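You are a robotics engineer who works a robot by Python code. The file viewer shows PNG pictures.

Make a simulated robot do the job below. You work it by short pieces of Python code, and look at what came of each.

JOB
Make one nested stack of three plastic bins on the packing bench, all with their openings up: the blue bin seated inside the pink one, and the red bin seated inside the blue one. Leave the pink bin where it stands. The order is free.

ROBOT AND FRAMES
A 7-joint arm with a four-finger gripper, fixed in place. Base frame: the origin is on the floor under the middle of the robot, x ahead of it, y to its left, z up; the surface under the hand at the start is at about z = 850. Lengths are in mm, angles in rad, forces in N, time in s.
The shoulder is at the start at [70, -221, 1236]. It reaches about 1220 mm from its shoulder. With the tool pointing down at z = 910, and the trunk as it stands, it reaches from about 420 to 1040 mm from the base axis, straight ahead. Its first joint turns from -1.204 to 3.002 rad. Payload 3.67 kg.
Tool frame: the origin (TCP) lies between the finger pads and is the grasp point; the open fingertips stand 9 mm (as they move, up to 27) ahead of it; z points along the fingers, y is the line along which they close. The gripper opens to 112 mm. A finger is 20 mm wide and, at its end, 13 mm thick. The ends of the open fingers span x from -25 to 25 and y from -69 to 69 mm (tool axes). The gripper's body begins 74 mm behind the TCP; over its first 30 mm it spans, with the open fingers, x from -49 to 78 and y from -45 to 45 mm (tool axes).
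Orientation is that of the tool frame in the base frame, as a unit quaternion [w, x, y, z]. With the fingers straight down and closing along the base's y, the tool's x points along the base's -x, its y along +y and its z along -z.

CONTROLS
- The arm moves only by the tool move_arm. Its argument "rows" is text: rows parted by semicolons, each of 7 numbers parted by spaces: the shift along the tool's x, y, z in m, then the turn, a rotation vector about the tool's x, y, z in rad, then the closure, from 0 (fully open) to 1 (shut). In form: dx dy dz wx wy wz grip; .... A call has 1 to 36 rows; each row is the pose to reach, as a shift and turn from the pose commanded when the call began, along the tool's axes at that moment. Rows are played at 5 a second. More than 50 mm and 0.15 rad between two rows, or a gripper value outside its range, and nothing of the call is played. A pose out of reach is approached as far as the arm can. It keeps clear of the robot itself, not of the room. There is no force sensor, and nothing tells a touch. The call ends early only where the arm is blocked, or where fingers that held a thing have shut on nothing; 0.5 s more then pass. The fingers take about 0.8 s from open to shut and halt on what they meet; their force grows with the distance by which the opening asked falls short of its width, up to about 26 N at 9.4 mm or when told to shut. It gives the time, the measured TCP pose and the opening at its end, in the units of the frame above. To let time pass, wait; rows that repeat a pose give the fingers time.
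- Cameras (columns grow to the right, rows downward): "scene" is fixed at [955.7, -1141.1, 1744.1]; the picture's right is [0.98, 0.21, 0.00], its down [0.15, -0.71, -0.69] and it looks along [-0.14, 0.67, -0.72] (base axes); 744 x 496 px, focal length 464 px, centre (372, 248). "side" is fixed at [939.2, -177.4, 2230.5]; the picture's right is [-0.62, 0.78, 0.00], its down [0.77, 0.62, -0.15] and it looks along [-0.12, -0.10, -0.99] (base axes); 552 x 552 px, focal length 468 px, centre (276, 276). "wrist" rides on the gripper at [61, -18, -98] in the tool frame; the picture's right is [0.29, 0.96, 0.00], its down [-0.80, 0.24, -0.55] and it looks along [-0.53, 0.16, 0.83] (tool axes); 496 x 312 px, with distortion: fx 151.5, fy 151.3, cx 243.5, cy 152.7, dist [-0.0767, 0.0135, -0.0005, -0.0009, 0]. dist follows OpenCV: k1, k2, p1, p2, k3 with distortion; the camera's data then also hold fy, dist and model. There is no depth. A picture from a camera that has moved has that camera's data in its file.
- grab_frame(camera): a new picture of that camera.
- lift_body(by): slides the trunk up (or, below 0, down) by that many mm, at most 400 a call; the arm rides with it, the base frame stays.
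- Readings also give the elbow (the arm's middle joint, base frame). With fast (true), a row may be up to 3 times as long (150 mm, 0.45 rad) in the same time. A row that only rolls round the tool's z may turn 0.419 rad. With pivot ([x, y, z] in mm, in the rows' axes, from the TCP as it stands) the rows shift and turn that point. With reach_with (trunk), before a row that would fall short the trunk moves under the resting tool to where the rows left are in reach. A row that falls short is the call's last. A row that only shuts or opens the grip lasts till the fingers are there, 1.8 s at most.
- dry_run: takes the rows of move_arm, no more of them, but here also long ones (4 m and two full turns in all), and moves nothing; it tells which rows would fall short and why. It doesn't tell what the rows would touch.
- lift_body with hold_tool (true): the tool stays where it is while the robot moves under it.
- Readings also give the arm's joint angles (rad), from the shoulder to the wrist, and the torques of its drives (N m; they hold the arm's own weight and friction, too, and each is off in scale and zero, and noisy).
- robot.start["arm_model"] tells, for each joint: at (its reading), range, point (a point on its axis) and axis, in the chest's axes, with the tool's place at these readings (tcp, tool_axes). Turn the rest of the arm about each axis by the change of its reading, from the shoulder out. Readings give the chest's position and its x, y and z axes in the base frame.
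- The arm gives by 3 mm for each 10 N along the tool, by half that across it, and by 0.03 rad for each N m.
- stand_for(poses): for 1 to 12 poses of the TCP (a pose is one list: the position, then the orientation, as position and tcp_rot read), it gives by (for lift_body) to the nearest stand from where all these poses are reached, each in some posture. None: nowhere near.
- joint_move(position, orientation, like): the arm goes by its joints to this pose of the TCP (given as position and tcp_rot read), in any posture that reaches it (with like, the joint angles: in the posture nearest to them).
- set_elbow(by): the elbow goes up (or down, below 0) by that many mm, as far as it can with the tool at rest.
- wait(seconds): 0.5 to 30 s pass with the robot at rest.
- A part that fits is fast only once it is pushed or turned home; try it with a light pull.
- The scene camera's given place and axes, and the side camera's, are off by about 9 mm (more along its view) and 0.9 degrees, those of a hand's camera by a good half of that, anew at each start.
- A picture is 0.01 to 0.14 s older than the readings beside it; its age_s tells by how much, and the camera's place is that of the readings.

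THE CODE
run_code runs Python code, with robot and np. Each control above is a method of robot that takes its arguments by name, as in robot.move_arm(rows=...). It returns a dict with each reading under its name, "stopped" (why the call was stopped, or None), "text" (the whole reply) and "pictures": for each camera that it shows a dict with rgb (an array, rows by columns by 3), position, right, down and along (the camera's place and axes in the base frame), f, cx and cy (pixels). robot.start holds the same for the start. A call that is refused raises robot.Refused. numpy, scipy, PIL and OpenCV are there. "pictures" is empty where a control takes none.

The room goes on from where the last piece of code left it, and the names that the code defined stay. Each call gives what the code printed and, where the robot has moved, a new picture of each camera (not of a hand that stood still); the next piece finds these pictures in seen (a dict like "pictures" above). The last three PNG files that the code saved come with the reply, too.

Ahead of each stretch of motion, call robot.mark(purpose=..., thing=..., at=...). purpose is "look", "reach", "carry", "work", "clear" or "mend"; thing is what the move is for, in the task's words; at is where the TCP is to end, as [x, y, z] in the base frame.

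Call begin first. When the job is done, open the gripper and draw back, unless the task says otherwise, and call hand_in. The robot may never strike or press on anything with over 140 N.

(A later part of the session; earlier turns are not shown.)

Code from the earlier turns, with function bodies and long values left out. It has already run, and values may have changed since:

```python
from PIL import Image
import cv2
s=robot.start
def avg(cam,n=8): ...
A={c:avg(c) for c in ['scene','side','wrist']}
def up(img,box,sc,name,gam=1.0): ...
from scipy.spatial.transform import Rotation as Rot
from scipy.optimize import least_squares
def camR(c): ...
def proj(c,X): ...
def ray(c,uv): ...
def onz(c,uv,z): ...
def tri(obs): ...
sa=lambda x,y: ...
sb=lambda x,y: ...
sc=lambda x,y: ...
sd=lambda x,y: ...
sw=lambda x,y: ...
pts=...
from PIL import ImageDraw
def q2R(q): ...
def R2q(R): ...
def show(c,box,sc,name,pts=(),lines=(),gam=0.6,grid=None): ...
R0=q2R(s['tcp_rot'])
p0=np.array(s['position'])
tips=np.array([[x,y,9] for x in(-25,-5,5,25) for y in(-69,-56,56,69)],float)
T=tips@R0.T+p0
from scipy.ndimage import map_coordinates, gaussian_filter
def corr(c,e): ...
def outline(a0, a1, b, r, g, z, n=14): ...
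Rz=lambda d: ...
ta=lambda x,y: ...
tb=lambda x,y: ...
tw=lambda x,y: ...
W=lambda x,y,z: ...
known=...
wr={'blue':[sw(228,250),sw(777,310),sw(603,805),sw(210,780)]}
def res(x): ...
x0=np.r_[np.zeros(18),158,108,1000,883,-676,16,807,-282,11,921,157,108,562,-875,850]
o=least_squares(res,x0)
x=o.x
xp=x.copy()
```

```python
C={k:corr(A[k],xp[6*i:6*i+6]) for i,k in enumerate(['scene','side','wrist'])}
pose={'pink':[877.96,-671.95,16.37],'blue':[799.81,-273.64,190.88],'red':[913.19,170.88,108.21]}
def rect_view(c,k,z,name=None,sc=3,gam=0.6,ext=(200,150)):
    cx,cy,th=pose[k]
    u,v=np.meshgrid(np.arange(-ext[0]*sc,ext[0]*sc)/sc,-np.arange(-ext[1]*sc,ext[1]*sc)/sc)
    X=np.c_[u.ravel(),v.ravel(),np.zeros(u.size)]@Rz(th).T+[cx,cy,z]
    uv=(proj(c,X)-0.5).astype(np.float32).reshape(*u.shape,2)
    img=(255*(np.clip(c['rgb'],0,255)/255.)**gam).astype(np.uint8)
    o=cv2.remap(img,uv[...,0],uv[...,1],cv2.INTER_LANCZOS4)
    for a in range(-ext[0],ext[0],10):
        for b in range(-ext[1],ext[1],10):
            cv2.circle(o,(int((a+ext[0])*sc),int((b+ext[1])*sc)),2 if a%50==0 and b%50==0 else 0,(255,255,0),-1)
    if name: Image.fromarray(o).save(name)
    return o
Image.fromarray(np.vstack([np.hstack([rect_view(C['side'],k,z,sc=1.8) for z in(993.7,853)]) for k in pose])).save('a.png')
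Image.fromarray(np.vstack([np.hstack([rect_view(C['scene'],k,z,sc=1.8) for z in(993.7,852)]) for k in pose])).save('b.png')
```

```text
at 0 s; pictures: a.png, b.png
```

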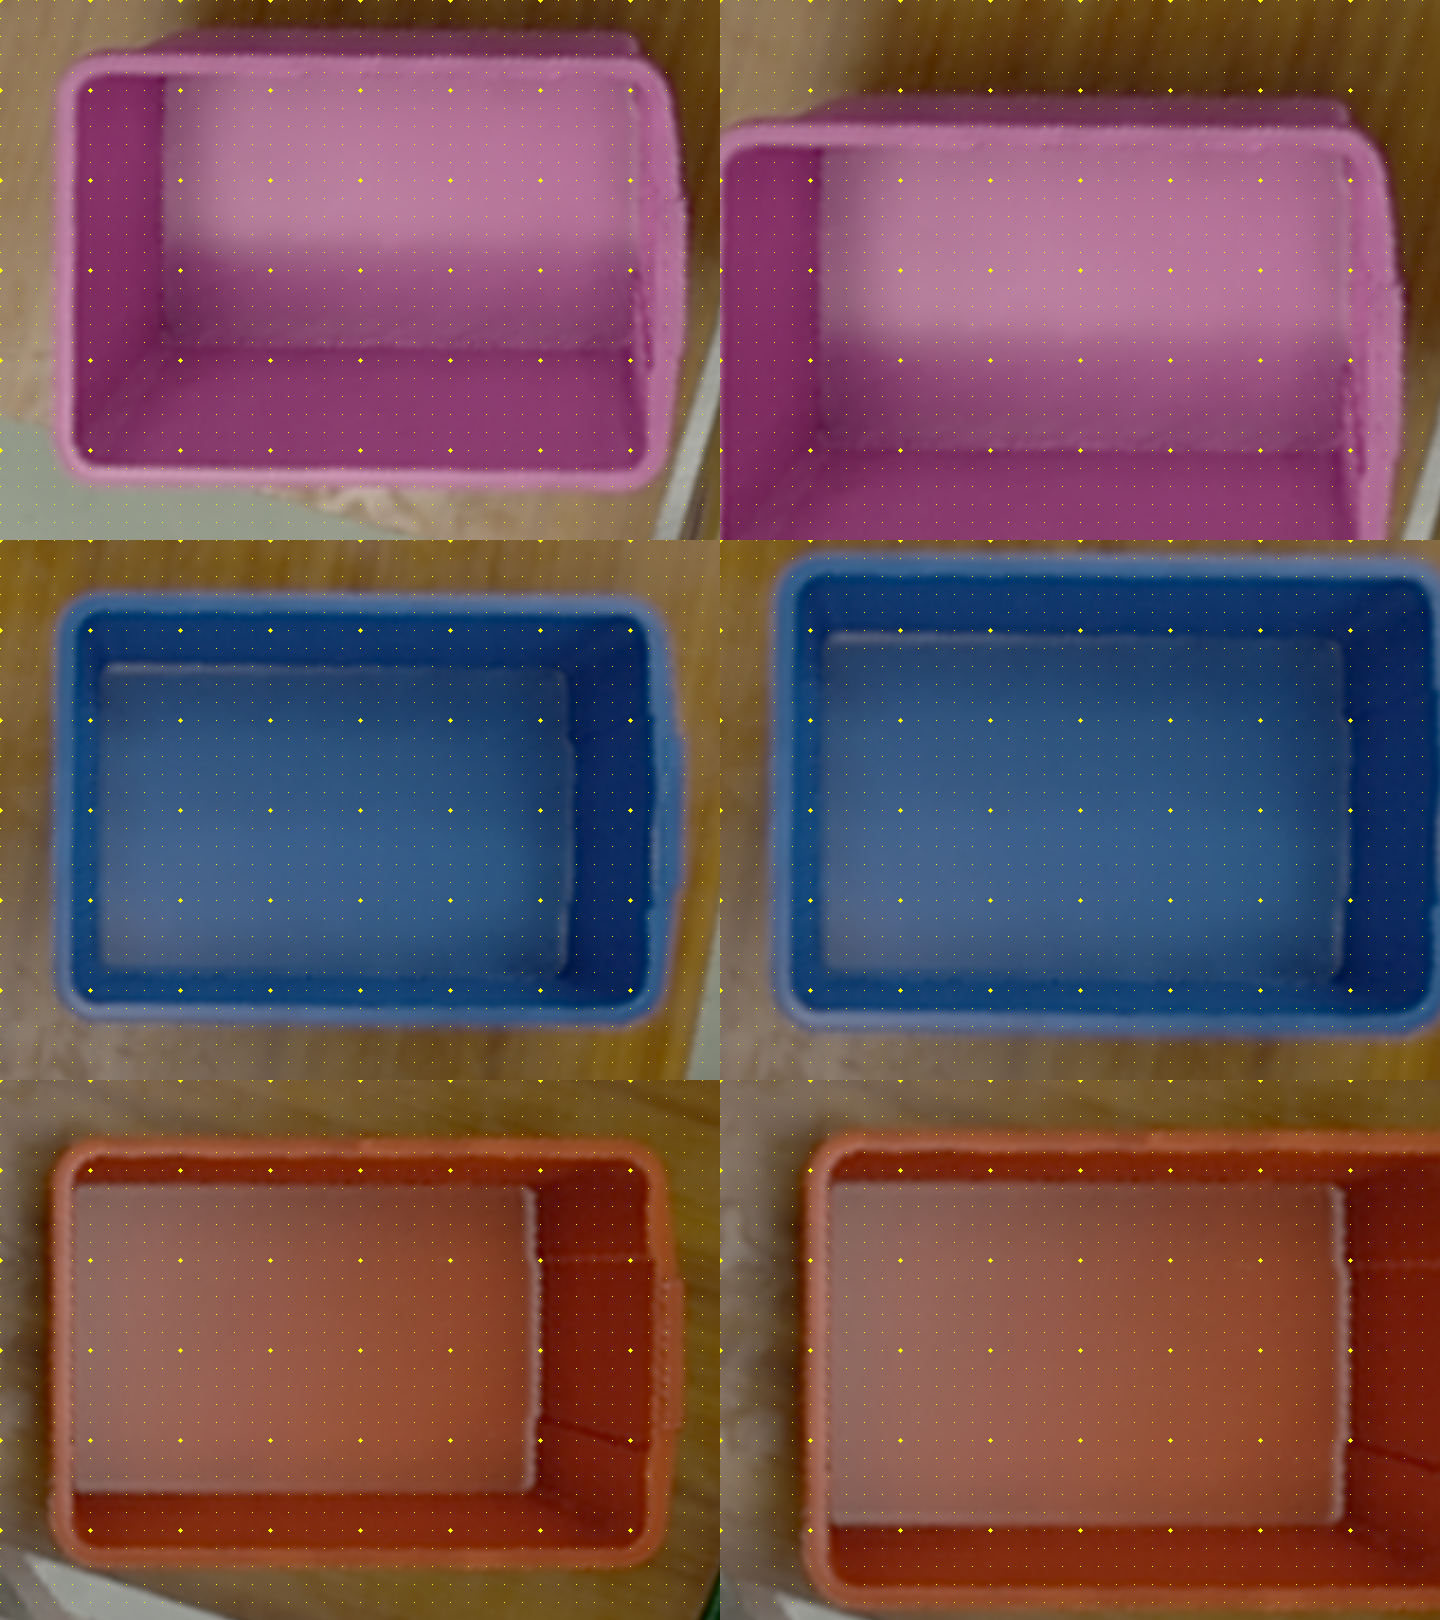

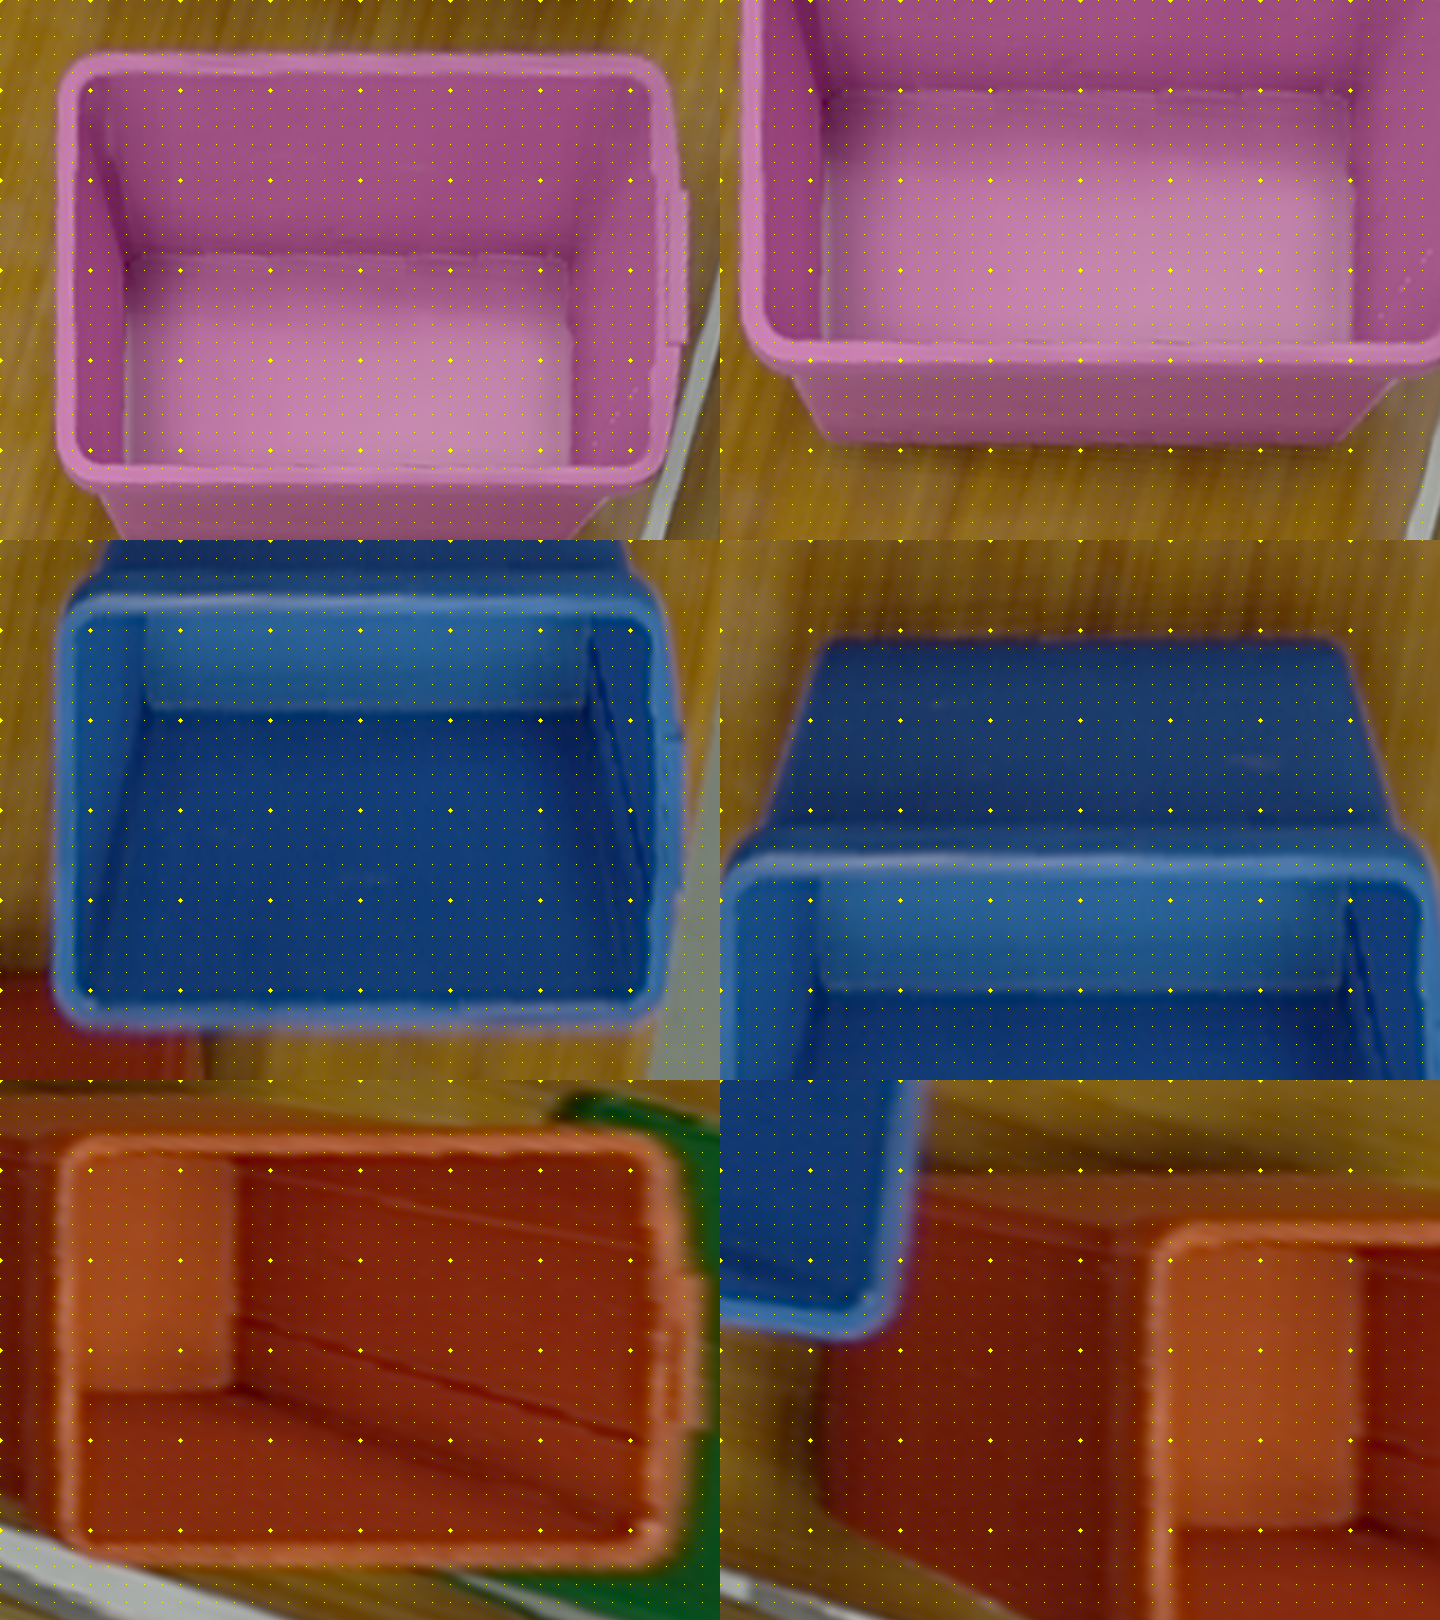

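```python
from scipy.spatial.transform import Slerp
from scipy.interpolate import PchipInterpolator, CubicSpline
print('shelf at bench level',onz(C['scene'],[[493,298],[497,183],[484,470]],850),onz(C['side'],[[62,241],[175,343],[298,440]],850))
Rx=lambda d: Rot.from_euler('x',d,degrees=True).as_matrix()
Ry=lambda d: Rot.from_euler('y',d,degrees=True).as_matrix()
ZR=993.7
# bin frame: origin rim centre, x to tab end, z up. tool in bin frame
Rg=np.diag([1.,-1,-1])@Rx(-5); pg=np.array([3,114,2.])
print(Rg)
def tool_for(cx,cy,th,z,Rg_=None,pg_=None):
    Rg_=Rg if Rg_ is None else Rg_; pg_=pg if pg_ is None else pg_
    return np.array([cx,cy,z])+Rz(th)@pg_, Rz(th)@Rg_
cmd=[p0.copy(),R0.copy()]
def mkrows(L,base=None):
    p,R=base or cmd
    return '; '.join(' '.join('%.5f'%v for v in np.r_[R.T@(P_-p)/1000,Rot.from_matrix(R.T@R_).as_rotvec(),g]) for P_,R_,g in L)
b,pk,rd=pose['blue'],pose['pink'],pose['red']
plan=[tool_for(*b,ZR+60),tool_for(*b,ZR),tool_for(*b,ZR+180),tool_for(810,-380,140,ZR+190),tool_for(830,-520,80,ZR+190),tool_for(*pk,ZR+180),tool_for(*pk,ZR+25),tool_for(*pk,ZR+100),
tool_for(880,-250,60,ZR+120),tool_for(*rd,ZR+60),tool_for(*rd,ZR),tool_for(880,130,108,ZR+150),tool_for(840,-250,60,ZR+210),tool_for(*pk,ZR+210),tool_for(*pk,ZR+50)]
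for p,R in plan: print(p,R[:,2])
print(robot.dry_run(rows=mkrows([(p,R,0) for p,R in plan]))['text'])
```

```text
shelf at bench level [[1094.61 -410.33  850.  ]
 [1088.44   42.51  850.  ]
 [1094.7  -814.48  850.  ]] [[1090.52 -872.05  850.  ]
 [1111.04 -407.92  850.  ]
 [1101.97   41.92  850.  ]]
[[ 1.    0.    0.  ]
 [ 0.   -1.   -0.09]
 [ 0.    0.09 -1.  ]]
[ 818.38 -386.16 1055.7 ] [-0.02  0.09 -1.  ]
[ 818.38 -386.16  995.7 ] [-0.02  0.09 -1.  ]
[ 818.38 -386.16 1175.7 ] [-0.02  0.09 -1.  ]
[ 734.42 -465.4  1185.7 ] [ 0.06  0.07 -1.  ]
[ 718.25 -497.25 1185.7 ] [ 0.09 -0.02 -1.  ]
[ 848.71 -561.73 1175.7 ] [ 0.02 -0.08 -1.  ]
[ 848.71 -561.73 1020.7 ] [ 0.02 -0.08 -1.  ]
[ 848.71 -561.73 1095.7 ] [ 0.02 -0.08 -1.  ]
[ 782.77 -190.4  1115.7 ] [ 0.08 -0.04 -1.  ]
[ 803.96  138.1  1055.7 ] [ 0.08  0.03 -1.  ]
[803.96 138.1  995.7 ] [ 0.08  0.03 -1.  ]
[ 770.65   97.63 1145.7 ] [ 0.08  0.03 -1.  ]
[ 742.77 -190.4  1205.7 ] [ 0.08 -0.04 -1.  ]
[ 848.71 -561.73 1205.7 ] [ 0.02 -0.08 -1.  ]
[ 848.71 -561.73 1045.7 ] [ 0.02 -0.08 -1.  ]
every row is in reach
at 0 s; pictures: scene, wrist, side
```

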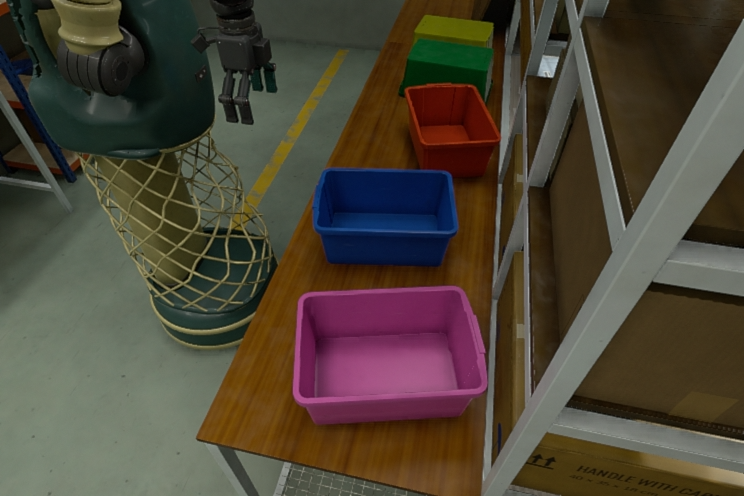

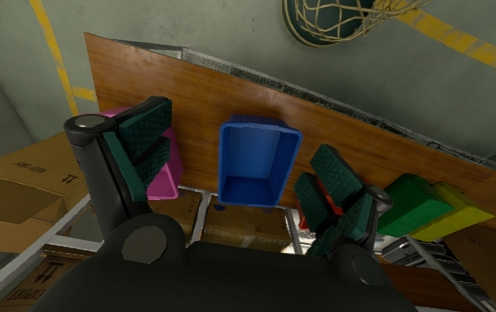

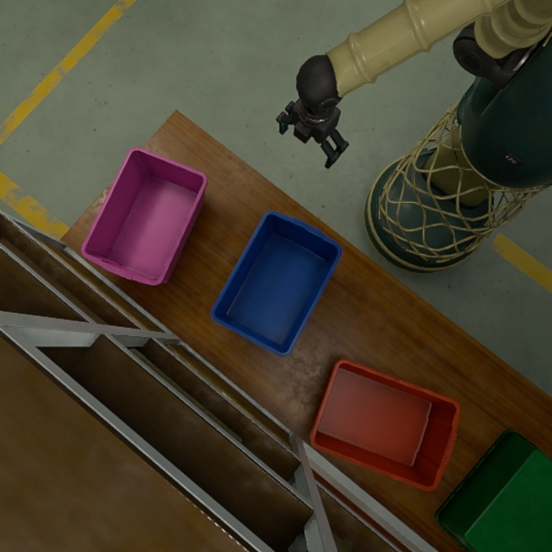

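```python
def timed(f,v=42,w=0.13,ramp=3,vend=None):
    S=np.linspace(0,1,801); F=[f(t) for t in S]
    ds=[max(np.linalg.norm(F[i+1][0]-F[i][0])/v,Rot.from_matrix(F[i][1].T@F[i+1][1]).magnitude()/w,1e-9) for i in range(800)]
    L=np.r_[0,np.cumsum(ds)]
    n=1
    while True:
        k=np.arange(n); sp=np.minimum(1,np.minimum((k+1)/(ramp),(n-k-0.3)/(ramp)))
        if sp.sum()>=L[-1]: break
        n+=1
    return [f(t) for t in np.interp(np.cumsum(sp)/sp.sum()*L[-1],L,S)]
def bez(P,t):
    P=np.array(P,float)
    while len(P)>1: P=P[:-1]*(1-t)+P[1:]*t
    return P[0]
sm=lambda t,a=0,b=1:(lambda u:u*u*(3-2*u))(np.clip((t-a)/(b-a),0,1))
def slerp(Ra,Rb,t): return Ra@Rot.from_rotvec(t*Rot.from_matrix(Ra.T@Rb).as_rotvec()).as_matrix()
def go(L):
    global last
    last=robot.move_arm(rows=mkrows(L)); print(len(L),'rows'); print(last['text'])
    pm,Rm=np.array(last['position']),q2R(last['tcp_rot'])
    if last['stopped'] is None: cmd[0],cmd[1]=L[-1][0].copy(),L[-1][1].copy()
    else: print('STOPPED',last['stopped']); cmd[0],cmd[1]=pm,Rm
    print('err',pm-L[-1][0],np.degrees(Rot.from_matrix(L[-1][1].T@Rm).as_rotvec()))
    return last
pG,RG=tool_for(*pose['blue'],ZR)
pA=pG-55*RG[:,2]
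ctrl=[p0,p0+[130,0,-45],pA-110*RG[:,2]+[-20,0,0],pA]
L=timed(lambda t:(bez(ctrl,t),slerp(R0,RG,sm(t,0,.85)),0.5*sm(t,0.1,.8)))
robot.mark(purpose='reach',thing='blue bin',at=pG.tolist())
r=go(L)
B={c:avg(c) for c in ['scene','side','wrist']}; sB=last
CB={k:corr(B[k],xp[6*i:6*i+6]) for i,k in enumerate(['scene','side','wrist'])}
def binlines(Rb,pb,col=(255,255,0)):
    out=[]
    for O in (outline(169,170,119,20,9,-3),outline(159,161,109,12,0,-2),outline(146,146,96,8,0,-143)):
        O=np.vstack([O,O[:1]]); out.append((O@Rb.T+pb,col))
    return out
LL=sum([binlines(Rz(v[2]),np.array([v[0],v[1],ZR])) for v in pose.values()],[])
pm,Rm=np.array(last['position']),q2R(last['tcp_rot']); h=last['opening']/2
T=np.array([[x,y,22] for x in(-25,-5,5,25) for y in(-h,h)],float)@Rm.T+pm
show(CB['wrist'],(0,0,496,312),3,'a.png',T,LL[:6])
show(CB['scene'],(300,110,480,290),6,'b.png',T,LL)
```

```text
12 rows
clock: 3.0
position: [819.4, -390.5, 1050.2]
tcp_rot: [-0.005, -0.095, 0.994, 0.045]
opening: 56.2
joint angles: [2.327, 0.059, -0.302, 1.518, 0.333, -0.892, -0.665]
joint torques: [51.0, -5.62, -3.17, -13.77, 0.04, -0.12, 0.14]
elbow: [471.7, -265.1, 1568.5]
joints allow a turn about the tool's z of: [3.84, -3.142]
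trunk travel left (down, up): [-684.0, 156.0]
chest position: [-0.2, -0.9, 1236.4]
chest axes: [[1.0, 0.0, -0.0001], [0.0, 1.0, 0.0003], [0.0001, -0.0003, 1.0]]
err [ 0.11  0.36 -0.29] [-0.19  0.08 -0.04]
at 3 s; pictures: scene, wrist, side, a.png, b.png
```

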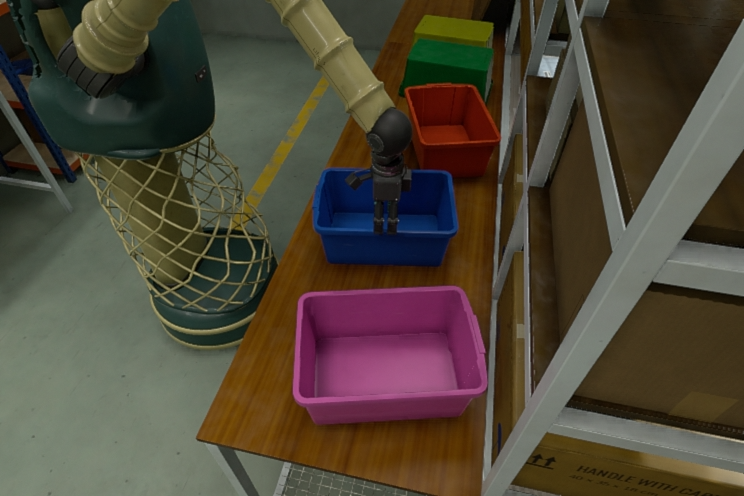

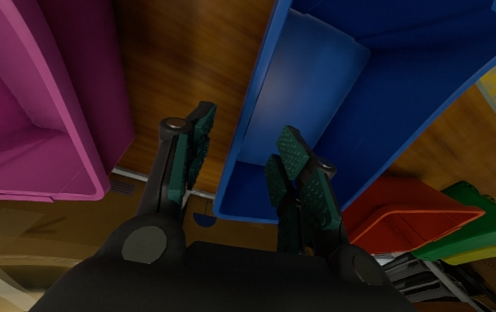

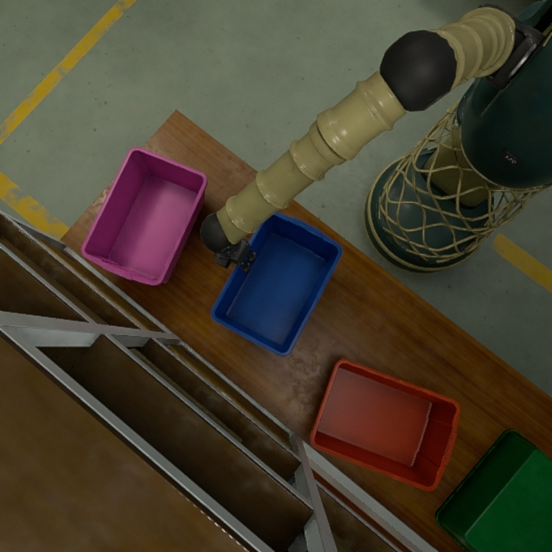

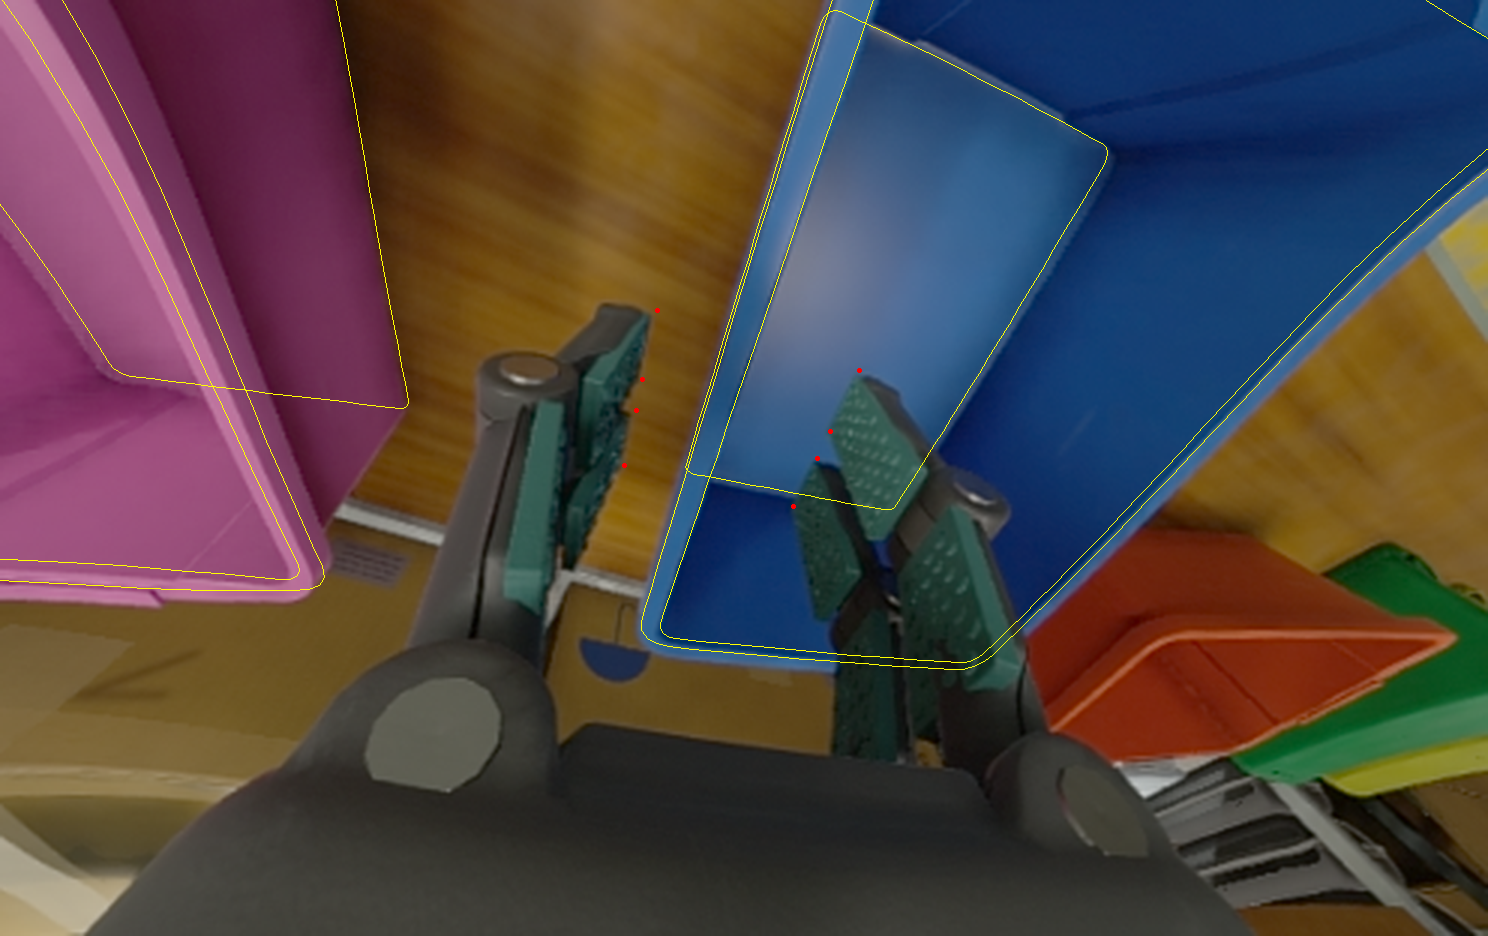

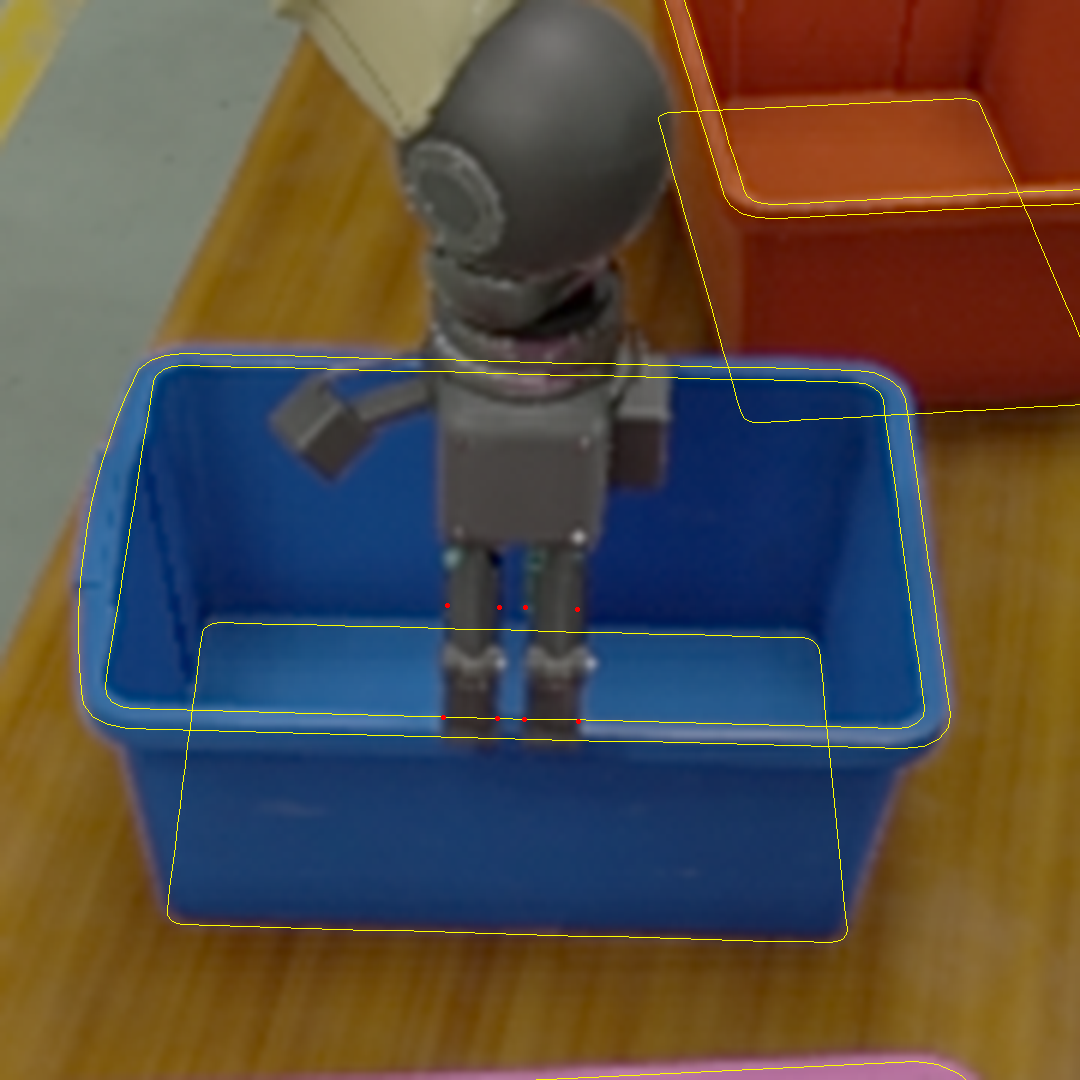

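```python
def rings(sh):
    a0,a1,b,r,g,ia0,ia1,ib,ir,fa0,fa1,fb,h,hl,fl=sh
    return [outline(a0,a1,b,r,g,-1.5),outline(a0+fl,a1+fl,b+fl,r,g,-hl),outline(fa0+1,fa1+1,fb+1,8,0,-h),outline(ia0,ia1,ib,ir,1,-1.5),outline(fa0,fa1,fb,8,2,-h+2.5)]
sh0=np.array([169,170,119,20,9,159,161,109,12,146,146,96,145,13,1.])
def ishue(rgb,k):
    r,g,b=[rgb[...,i] for i in range(3)]
    if k=='blue': return (b>1.25*r+5)&(b>1.15*g)
    if k=='pink': return (r>1.25*g+5)&(b>1.15*g)&(r>b)
    if k=='red': return (r>2.0*g)&(r>2.0*b)&(b<1.3*g+8)
def edges(c,k,Rb,pb,sh,rng=3.0,use=(0,1,2,3,4)):
    img=(np.clip(c['rgb'],0,255)/255.)**1.0*255
    RS=rings(sh); U=[proj(c,O@Rb.T+pb) for O in RS]
    Rc=camR(c); Q=[((O@Rb.T+pb)-c['position'])@Rc.T for O in RS]
    # visibility in a virtual pinhole aimed at the bin
    d=(pb+Rb@[0,0,-140])-c['position']; d/=np.linalg.norm(d); e1=np.cross(d,[1,.3,0]); e1/=np.linalg.norm(e1); Rv=np.array([e1,np.cross(d,e1),d])
    V=[((O@Rb.T+pb)-c['position'])@Rv.T for O in RS]; V=[(v[:,:2]/v[:,2:]*c['f']).astype(np.float32) for v in V]
    hr=cv2.convexHull(np.vstack(V[:2])); hb=cv2.convexHull(np.vstack([V[2],V[3]])); inner=V[3].reshape(-1,1,2)
    out=[]; ts=np.arange(-rng-1,rng+1.01,0.25); H,Wd=img.shape[:2]
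    for j in use:
        u=U[j]; t=np.roll(u,-1,0)-np.roll(u,1,0); n=np.c_[t[:,1],-t[:,0]]; n/=np.linalg.norm(n,axis=1)[:,None]
        uo=proj(c,(RS[j]*[1.01,1.01,1])@Rb.T+pb); n*=np.sign(((uo-u)*n).sum(1))[:,None]
        for i in range(len(u)):
            q=Q[j][i]
            if q[2]<10 or np.hypot(q[0],q[1])/q[2]>2.0 or not(6<u[i,0]<Wd-6 and 6<u[i,1]<H-6): continue
            pt=tuple(map(float,V[j][i]))
            if j<2 and (cv2.pointPolygonTest(hr,pt,True)>0.15 or cv2.pointPolygonTest(hb,pt,True)>-1): continue
            if j==2 and (cv2.pointPolygonTest(hb,pt,True)>0.15 or cv2.pointPolygonTest(hr,pt,True)>-3): continue
            if j==4 and cv2.pointPolygonTest(inner,pt,True)<4: continue
            xy=u[i]+ts[:,None]*n[i]-0.5
            pr=np.stack([map_coordinates(img[...,ch],[xy[:,1],xy[:,0]],order=1) for ch in range(3)],1)
            gr=np.linalg.norm(pr[6:]-pr[:-6],axis=1); tt=ts[3:-3]
            hu=ishue(pr,k)
            if j<3:
                if not hu[:8].any() or hu[-1]: continue
            elif j==3:
                if not hu[:len(hu)//2+2].all(): continue
                gr=gr*np.exp(-(tt/(rng*0.8))**2)
            elif not hu.all(): continue
            m=np.argmax(gr)
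            if m in(0,len(gr)-1) or gr[m]<6: continue
            w=np.clip(gr-0.7*gr[m],0,None)*(abs(tt-tt[m])<1.3); t0=(w*tt).sum()/w.sum()
            out.append((j,i,*(u[i]+t0*n[i]),*n[i]))
    return np.array(out).reshape(-1,6)
def eres(c,Rb,pb,RS,E):
    if len(E)==0: return np.zeros(0)
    X=np.array(RS)[E[:,0].astype(int),E[:,1].astype(int)]@Rb.T+pb
    return ((proj(c,X)-E[:,2:4])*E[:,4:6]).sum(1)
ci={'scene':0,'side':1,'wrist':2}
views=[('scene',A['scene'],['pink','blue','red']),('side',A['side'],['pink','blue','red']),('wrist',A['wrist'],['blue']),('wrist',B['wrist'],['pink','blue'])]
pB,RB=np.array(sB['position']),q2R(sB['tcp_rot'])
names=['pink','blue','red']
def binpose(x,k):
    i=names.index(k); v=x[19+3*i:22+3*i]; return Rz(v[2]),np.array([v[0],v[1],x[18]])
def rob(r,s=1.0): return np.sign(r)*s*np.sqrt(np.log1p((r/s)**2))
def res2(x,EE):
    r=list(x[0:3]/[6,6,9])+list(x[3:6]/10)+list(x[6:9]/[6,6,9])+list(x[9:12]/10)+list(x[12:15]/3.5)+list(x[15:18]/6)
    Cc={k:corr(A[k],x[6*i:6*i+6]) for k,i in ci.items()}
    for k,X,uv in known: r+=list((proj(Cc[k],X)[0]-uv)/1.0)
    sh=x[28:43]; r+=list((sh-sh0)/4); r.append((sh[14]-1)/0.7); RS=rings(sh)
    X=np.r_[x[43:45],x[18]-sh[12]]; r.append((X[2]-850)/3)
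    for k,uv in (('scene',[196.5,438]),('side',[176.5,110]),('wrist',[83.5,32.5])): r+=list((proj(Cc[k],X)[0]-uv)/1)
    for (cn,c,k,E) in EE: r+=list(rob(eres(corr(c,x[6*ci[cn]:6*ci[cn]+6]),*binpose(x,k),RS,E),0.7)/1.0)
    return np.array(r)
X2=np.r_[xp[:18],996,pose['pink'],pose['blue'],pose['red'],sh0,554,-876]
def bundle(X2,views,its=(4,3,2.5)):
    for rng in its:
        EE=[(cn,c,k,edges(corr(c,X2[6*ci[cn]:6*ci[cn]+6]),k,*binpose(X2,k),X2[28:43],rng if cn=='wrist' else 2.5)) for cn,c,ks in views for k in ks]
        o=least_squares(res2,X2,args=(EE,)); X2=o.x
    print(X2[:18].reshape(3,6),X2[18:28],X2[28:],o.cost,[len(e[3]) for e in EE]); return X2
X2=bundle(X2,views)
cc=lambda cn,c: corr(c,X2[6*ci[cn]:6*ci[cn]+6])
def binlines(Rb,pb,col=(255,255,0)):
    return [(np.vstack([O,O[:1]])@Rb.T+pb,col) for O in rings(X2[28:43])[:4]]
LL=sum([binlines(*binpose(X2,k)) for k in names],[])
show(cc('wrist',B['wrist']),(0,0,496,312),3,'a.png',T,LL)
show(cc('scene',A['scene']),(270,70,520,440),3.5,'b.png',(),LL)
show(cc('side',A['side']),(70,130,480,510),3,'c.png',(),LL)
```

```text
[[-7.75  1.08  0.15  0.96  1.08 13.09]
 [-1.72  0.71 -4.96  3.77 -9.07  1.22]
 [-0.07 -5.67  6.04 -5.    1.78  4.13]] [ 993.69  878.37 -670.75   16.06  798.99 -272.87  190.52  912.69  173.84
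  108.23] [ 170.63  170.85  120.04   27.35    9.81  159.9   161.11  109.3    17.68
  144.22  145.79   95.66  141.84    6.76   -0.18  554.03 -874.98] 118.08658554847122 [228, 215, 162, 194, 291, 205, 227, 68, 123]
at 3 s; pictures: a.png, b.png, c.png
```

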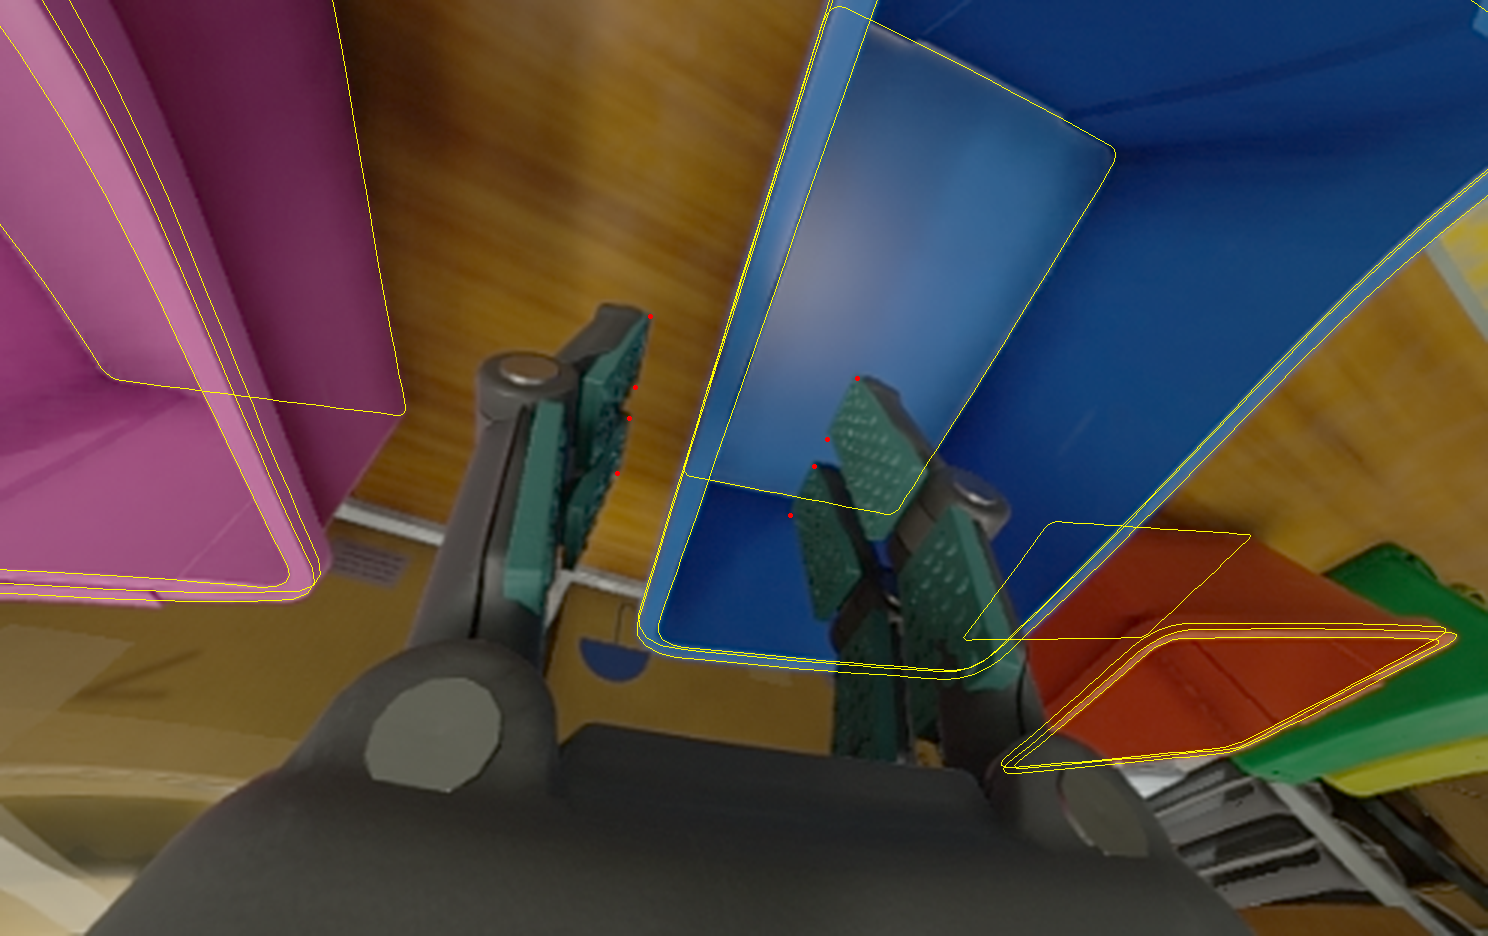

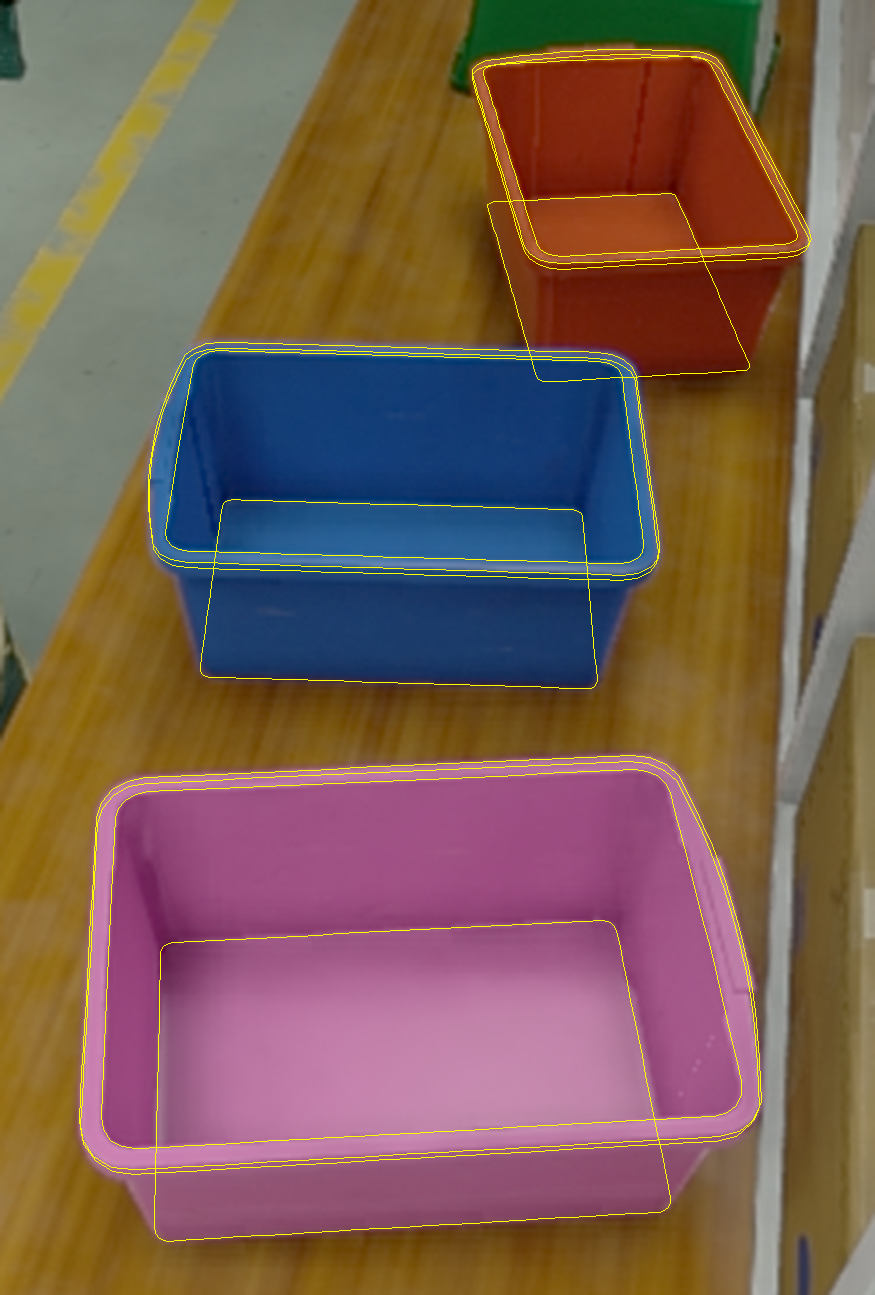

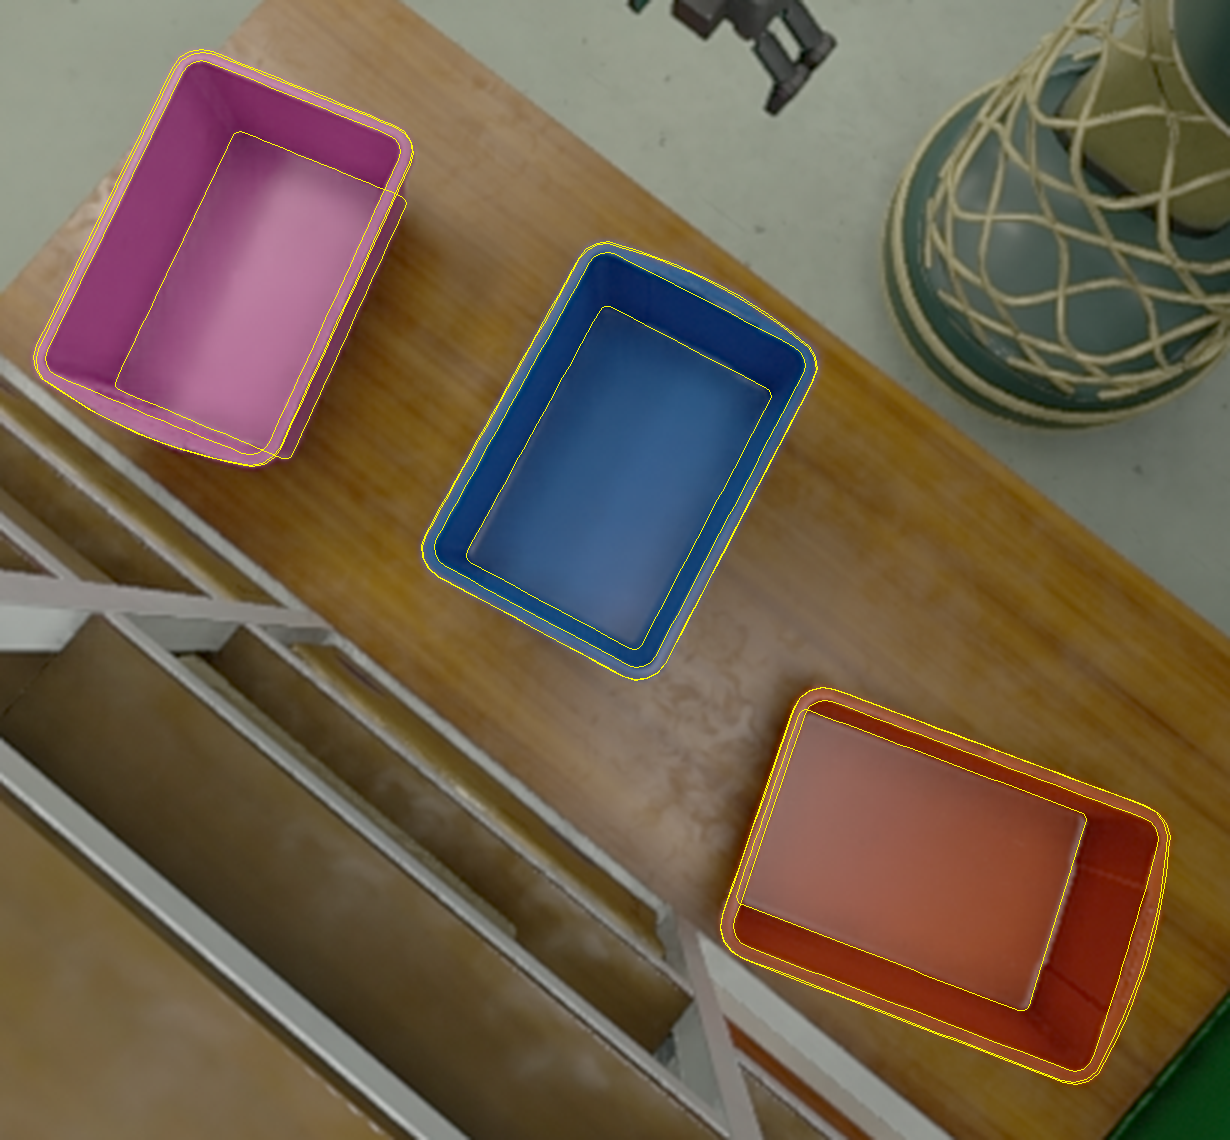

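```python
ZR=X2[18]
for i,k in enumerate(names): pose[k]=list(X2[19+3*i:22+3*i])
X2[41]=14; X2[42]=0.3
pg=np.array([3,114.5,1.])
pG,RG=tool_for(*pose['blue'],ZR)
pa,Ra=cmd[0].copy(),cmd[1].copy()
L=timed(lambda t:(pa+(pG-pa)*t,slerp(Ra,RG,t),0.5+0.12*sm(t,.3,1)),v=22,ramp=2)
L+=[(pG,RG,0.8),(pG,RG,1.0)]
r=go(L)
def fitbin(k,Rb,pb,V,its=(5,3,2.5),use=(0,1,2,3,4),prior=None):
    sh=X2[28:43]; RS=rings(sh)
    for rng in its:
        EE=[(c,edges(c,k,Rb,pb,sh,rng,use)) for c in V]
        f=lambda x: np.concatenate([rob(eres(c,Rb@Rot.from_rotvec(x[3:]/200).as_matrix(),pb+x[:3],RS,E),rng/3) for c,E in EE]+[x/30])
        o=least_squares(f,np.zeros(6)); Rb=Rb@Rot.from_rotvec(o.x[3:]/200).as_matrix(); pb=pb+o.x[:3]
    print(k,'pos',pb,'yaw,pitch,roll',Rot.from_matrix(Rb).as_euler('ZYX',degrees=True),[len(E) for c,E in EE],'rms',np.sqrt(np.mean(o.fun**2)).round(2))
    return Rb,pb
def snap(n=4): return {c:cc(c,avg(c,n)) for c in ['scene','side','wrist']}
D=snap()
Rb,pb=fitbin('blue',*binpose(X2,'blue'),list(D.values()))
show(D['wrist'],(0,0,496,312),3,'a.png',(),binlines(Rb,pb))
```

```text
6 rows
clock: 5.2
position: [814.8, -386.2, 994.7]
tcp_rot: [-0.006, -0.091, 0.995, 0.046]
opening: 12.6
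joint angles: [2.264, 0.077, -0.276, 1.531, 0.342, -0.813, -0.667]
joint torques: [51.99, -5.88, -2.69, -11.87, 0.09, -0.16, 0.07]
elbow: [493.2, -268.9, 1538.6]
joints allow a turn about the tool's z of: [4.014, -3.142]
trunk travel left (down, up): [-684.0, 156.0]
chest position: [-0.1, -1.0, 1236.4]
chest axes: [[1.0, 0.0, -0.0002], [0.0, 1.0, 0.0004], [0.0002, -0.0004, 1.0]]
err [-2.14 -0.2   0.01] [-0.31  0.2   0.07]
blue pos [ 798.76 -272.66  993.3 ] yaw,pitch,roll [-169.65    0.06    0.08] [195, 258, 88] rms 0.41
at 5 s; pictures: scene, wrist, side, a.png
```

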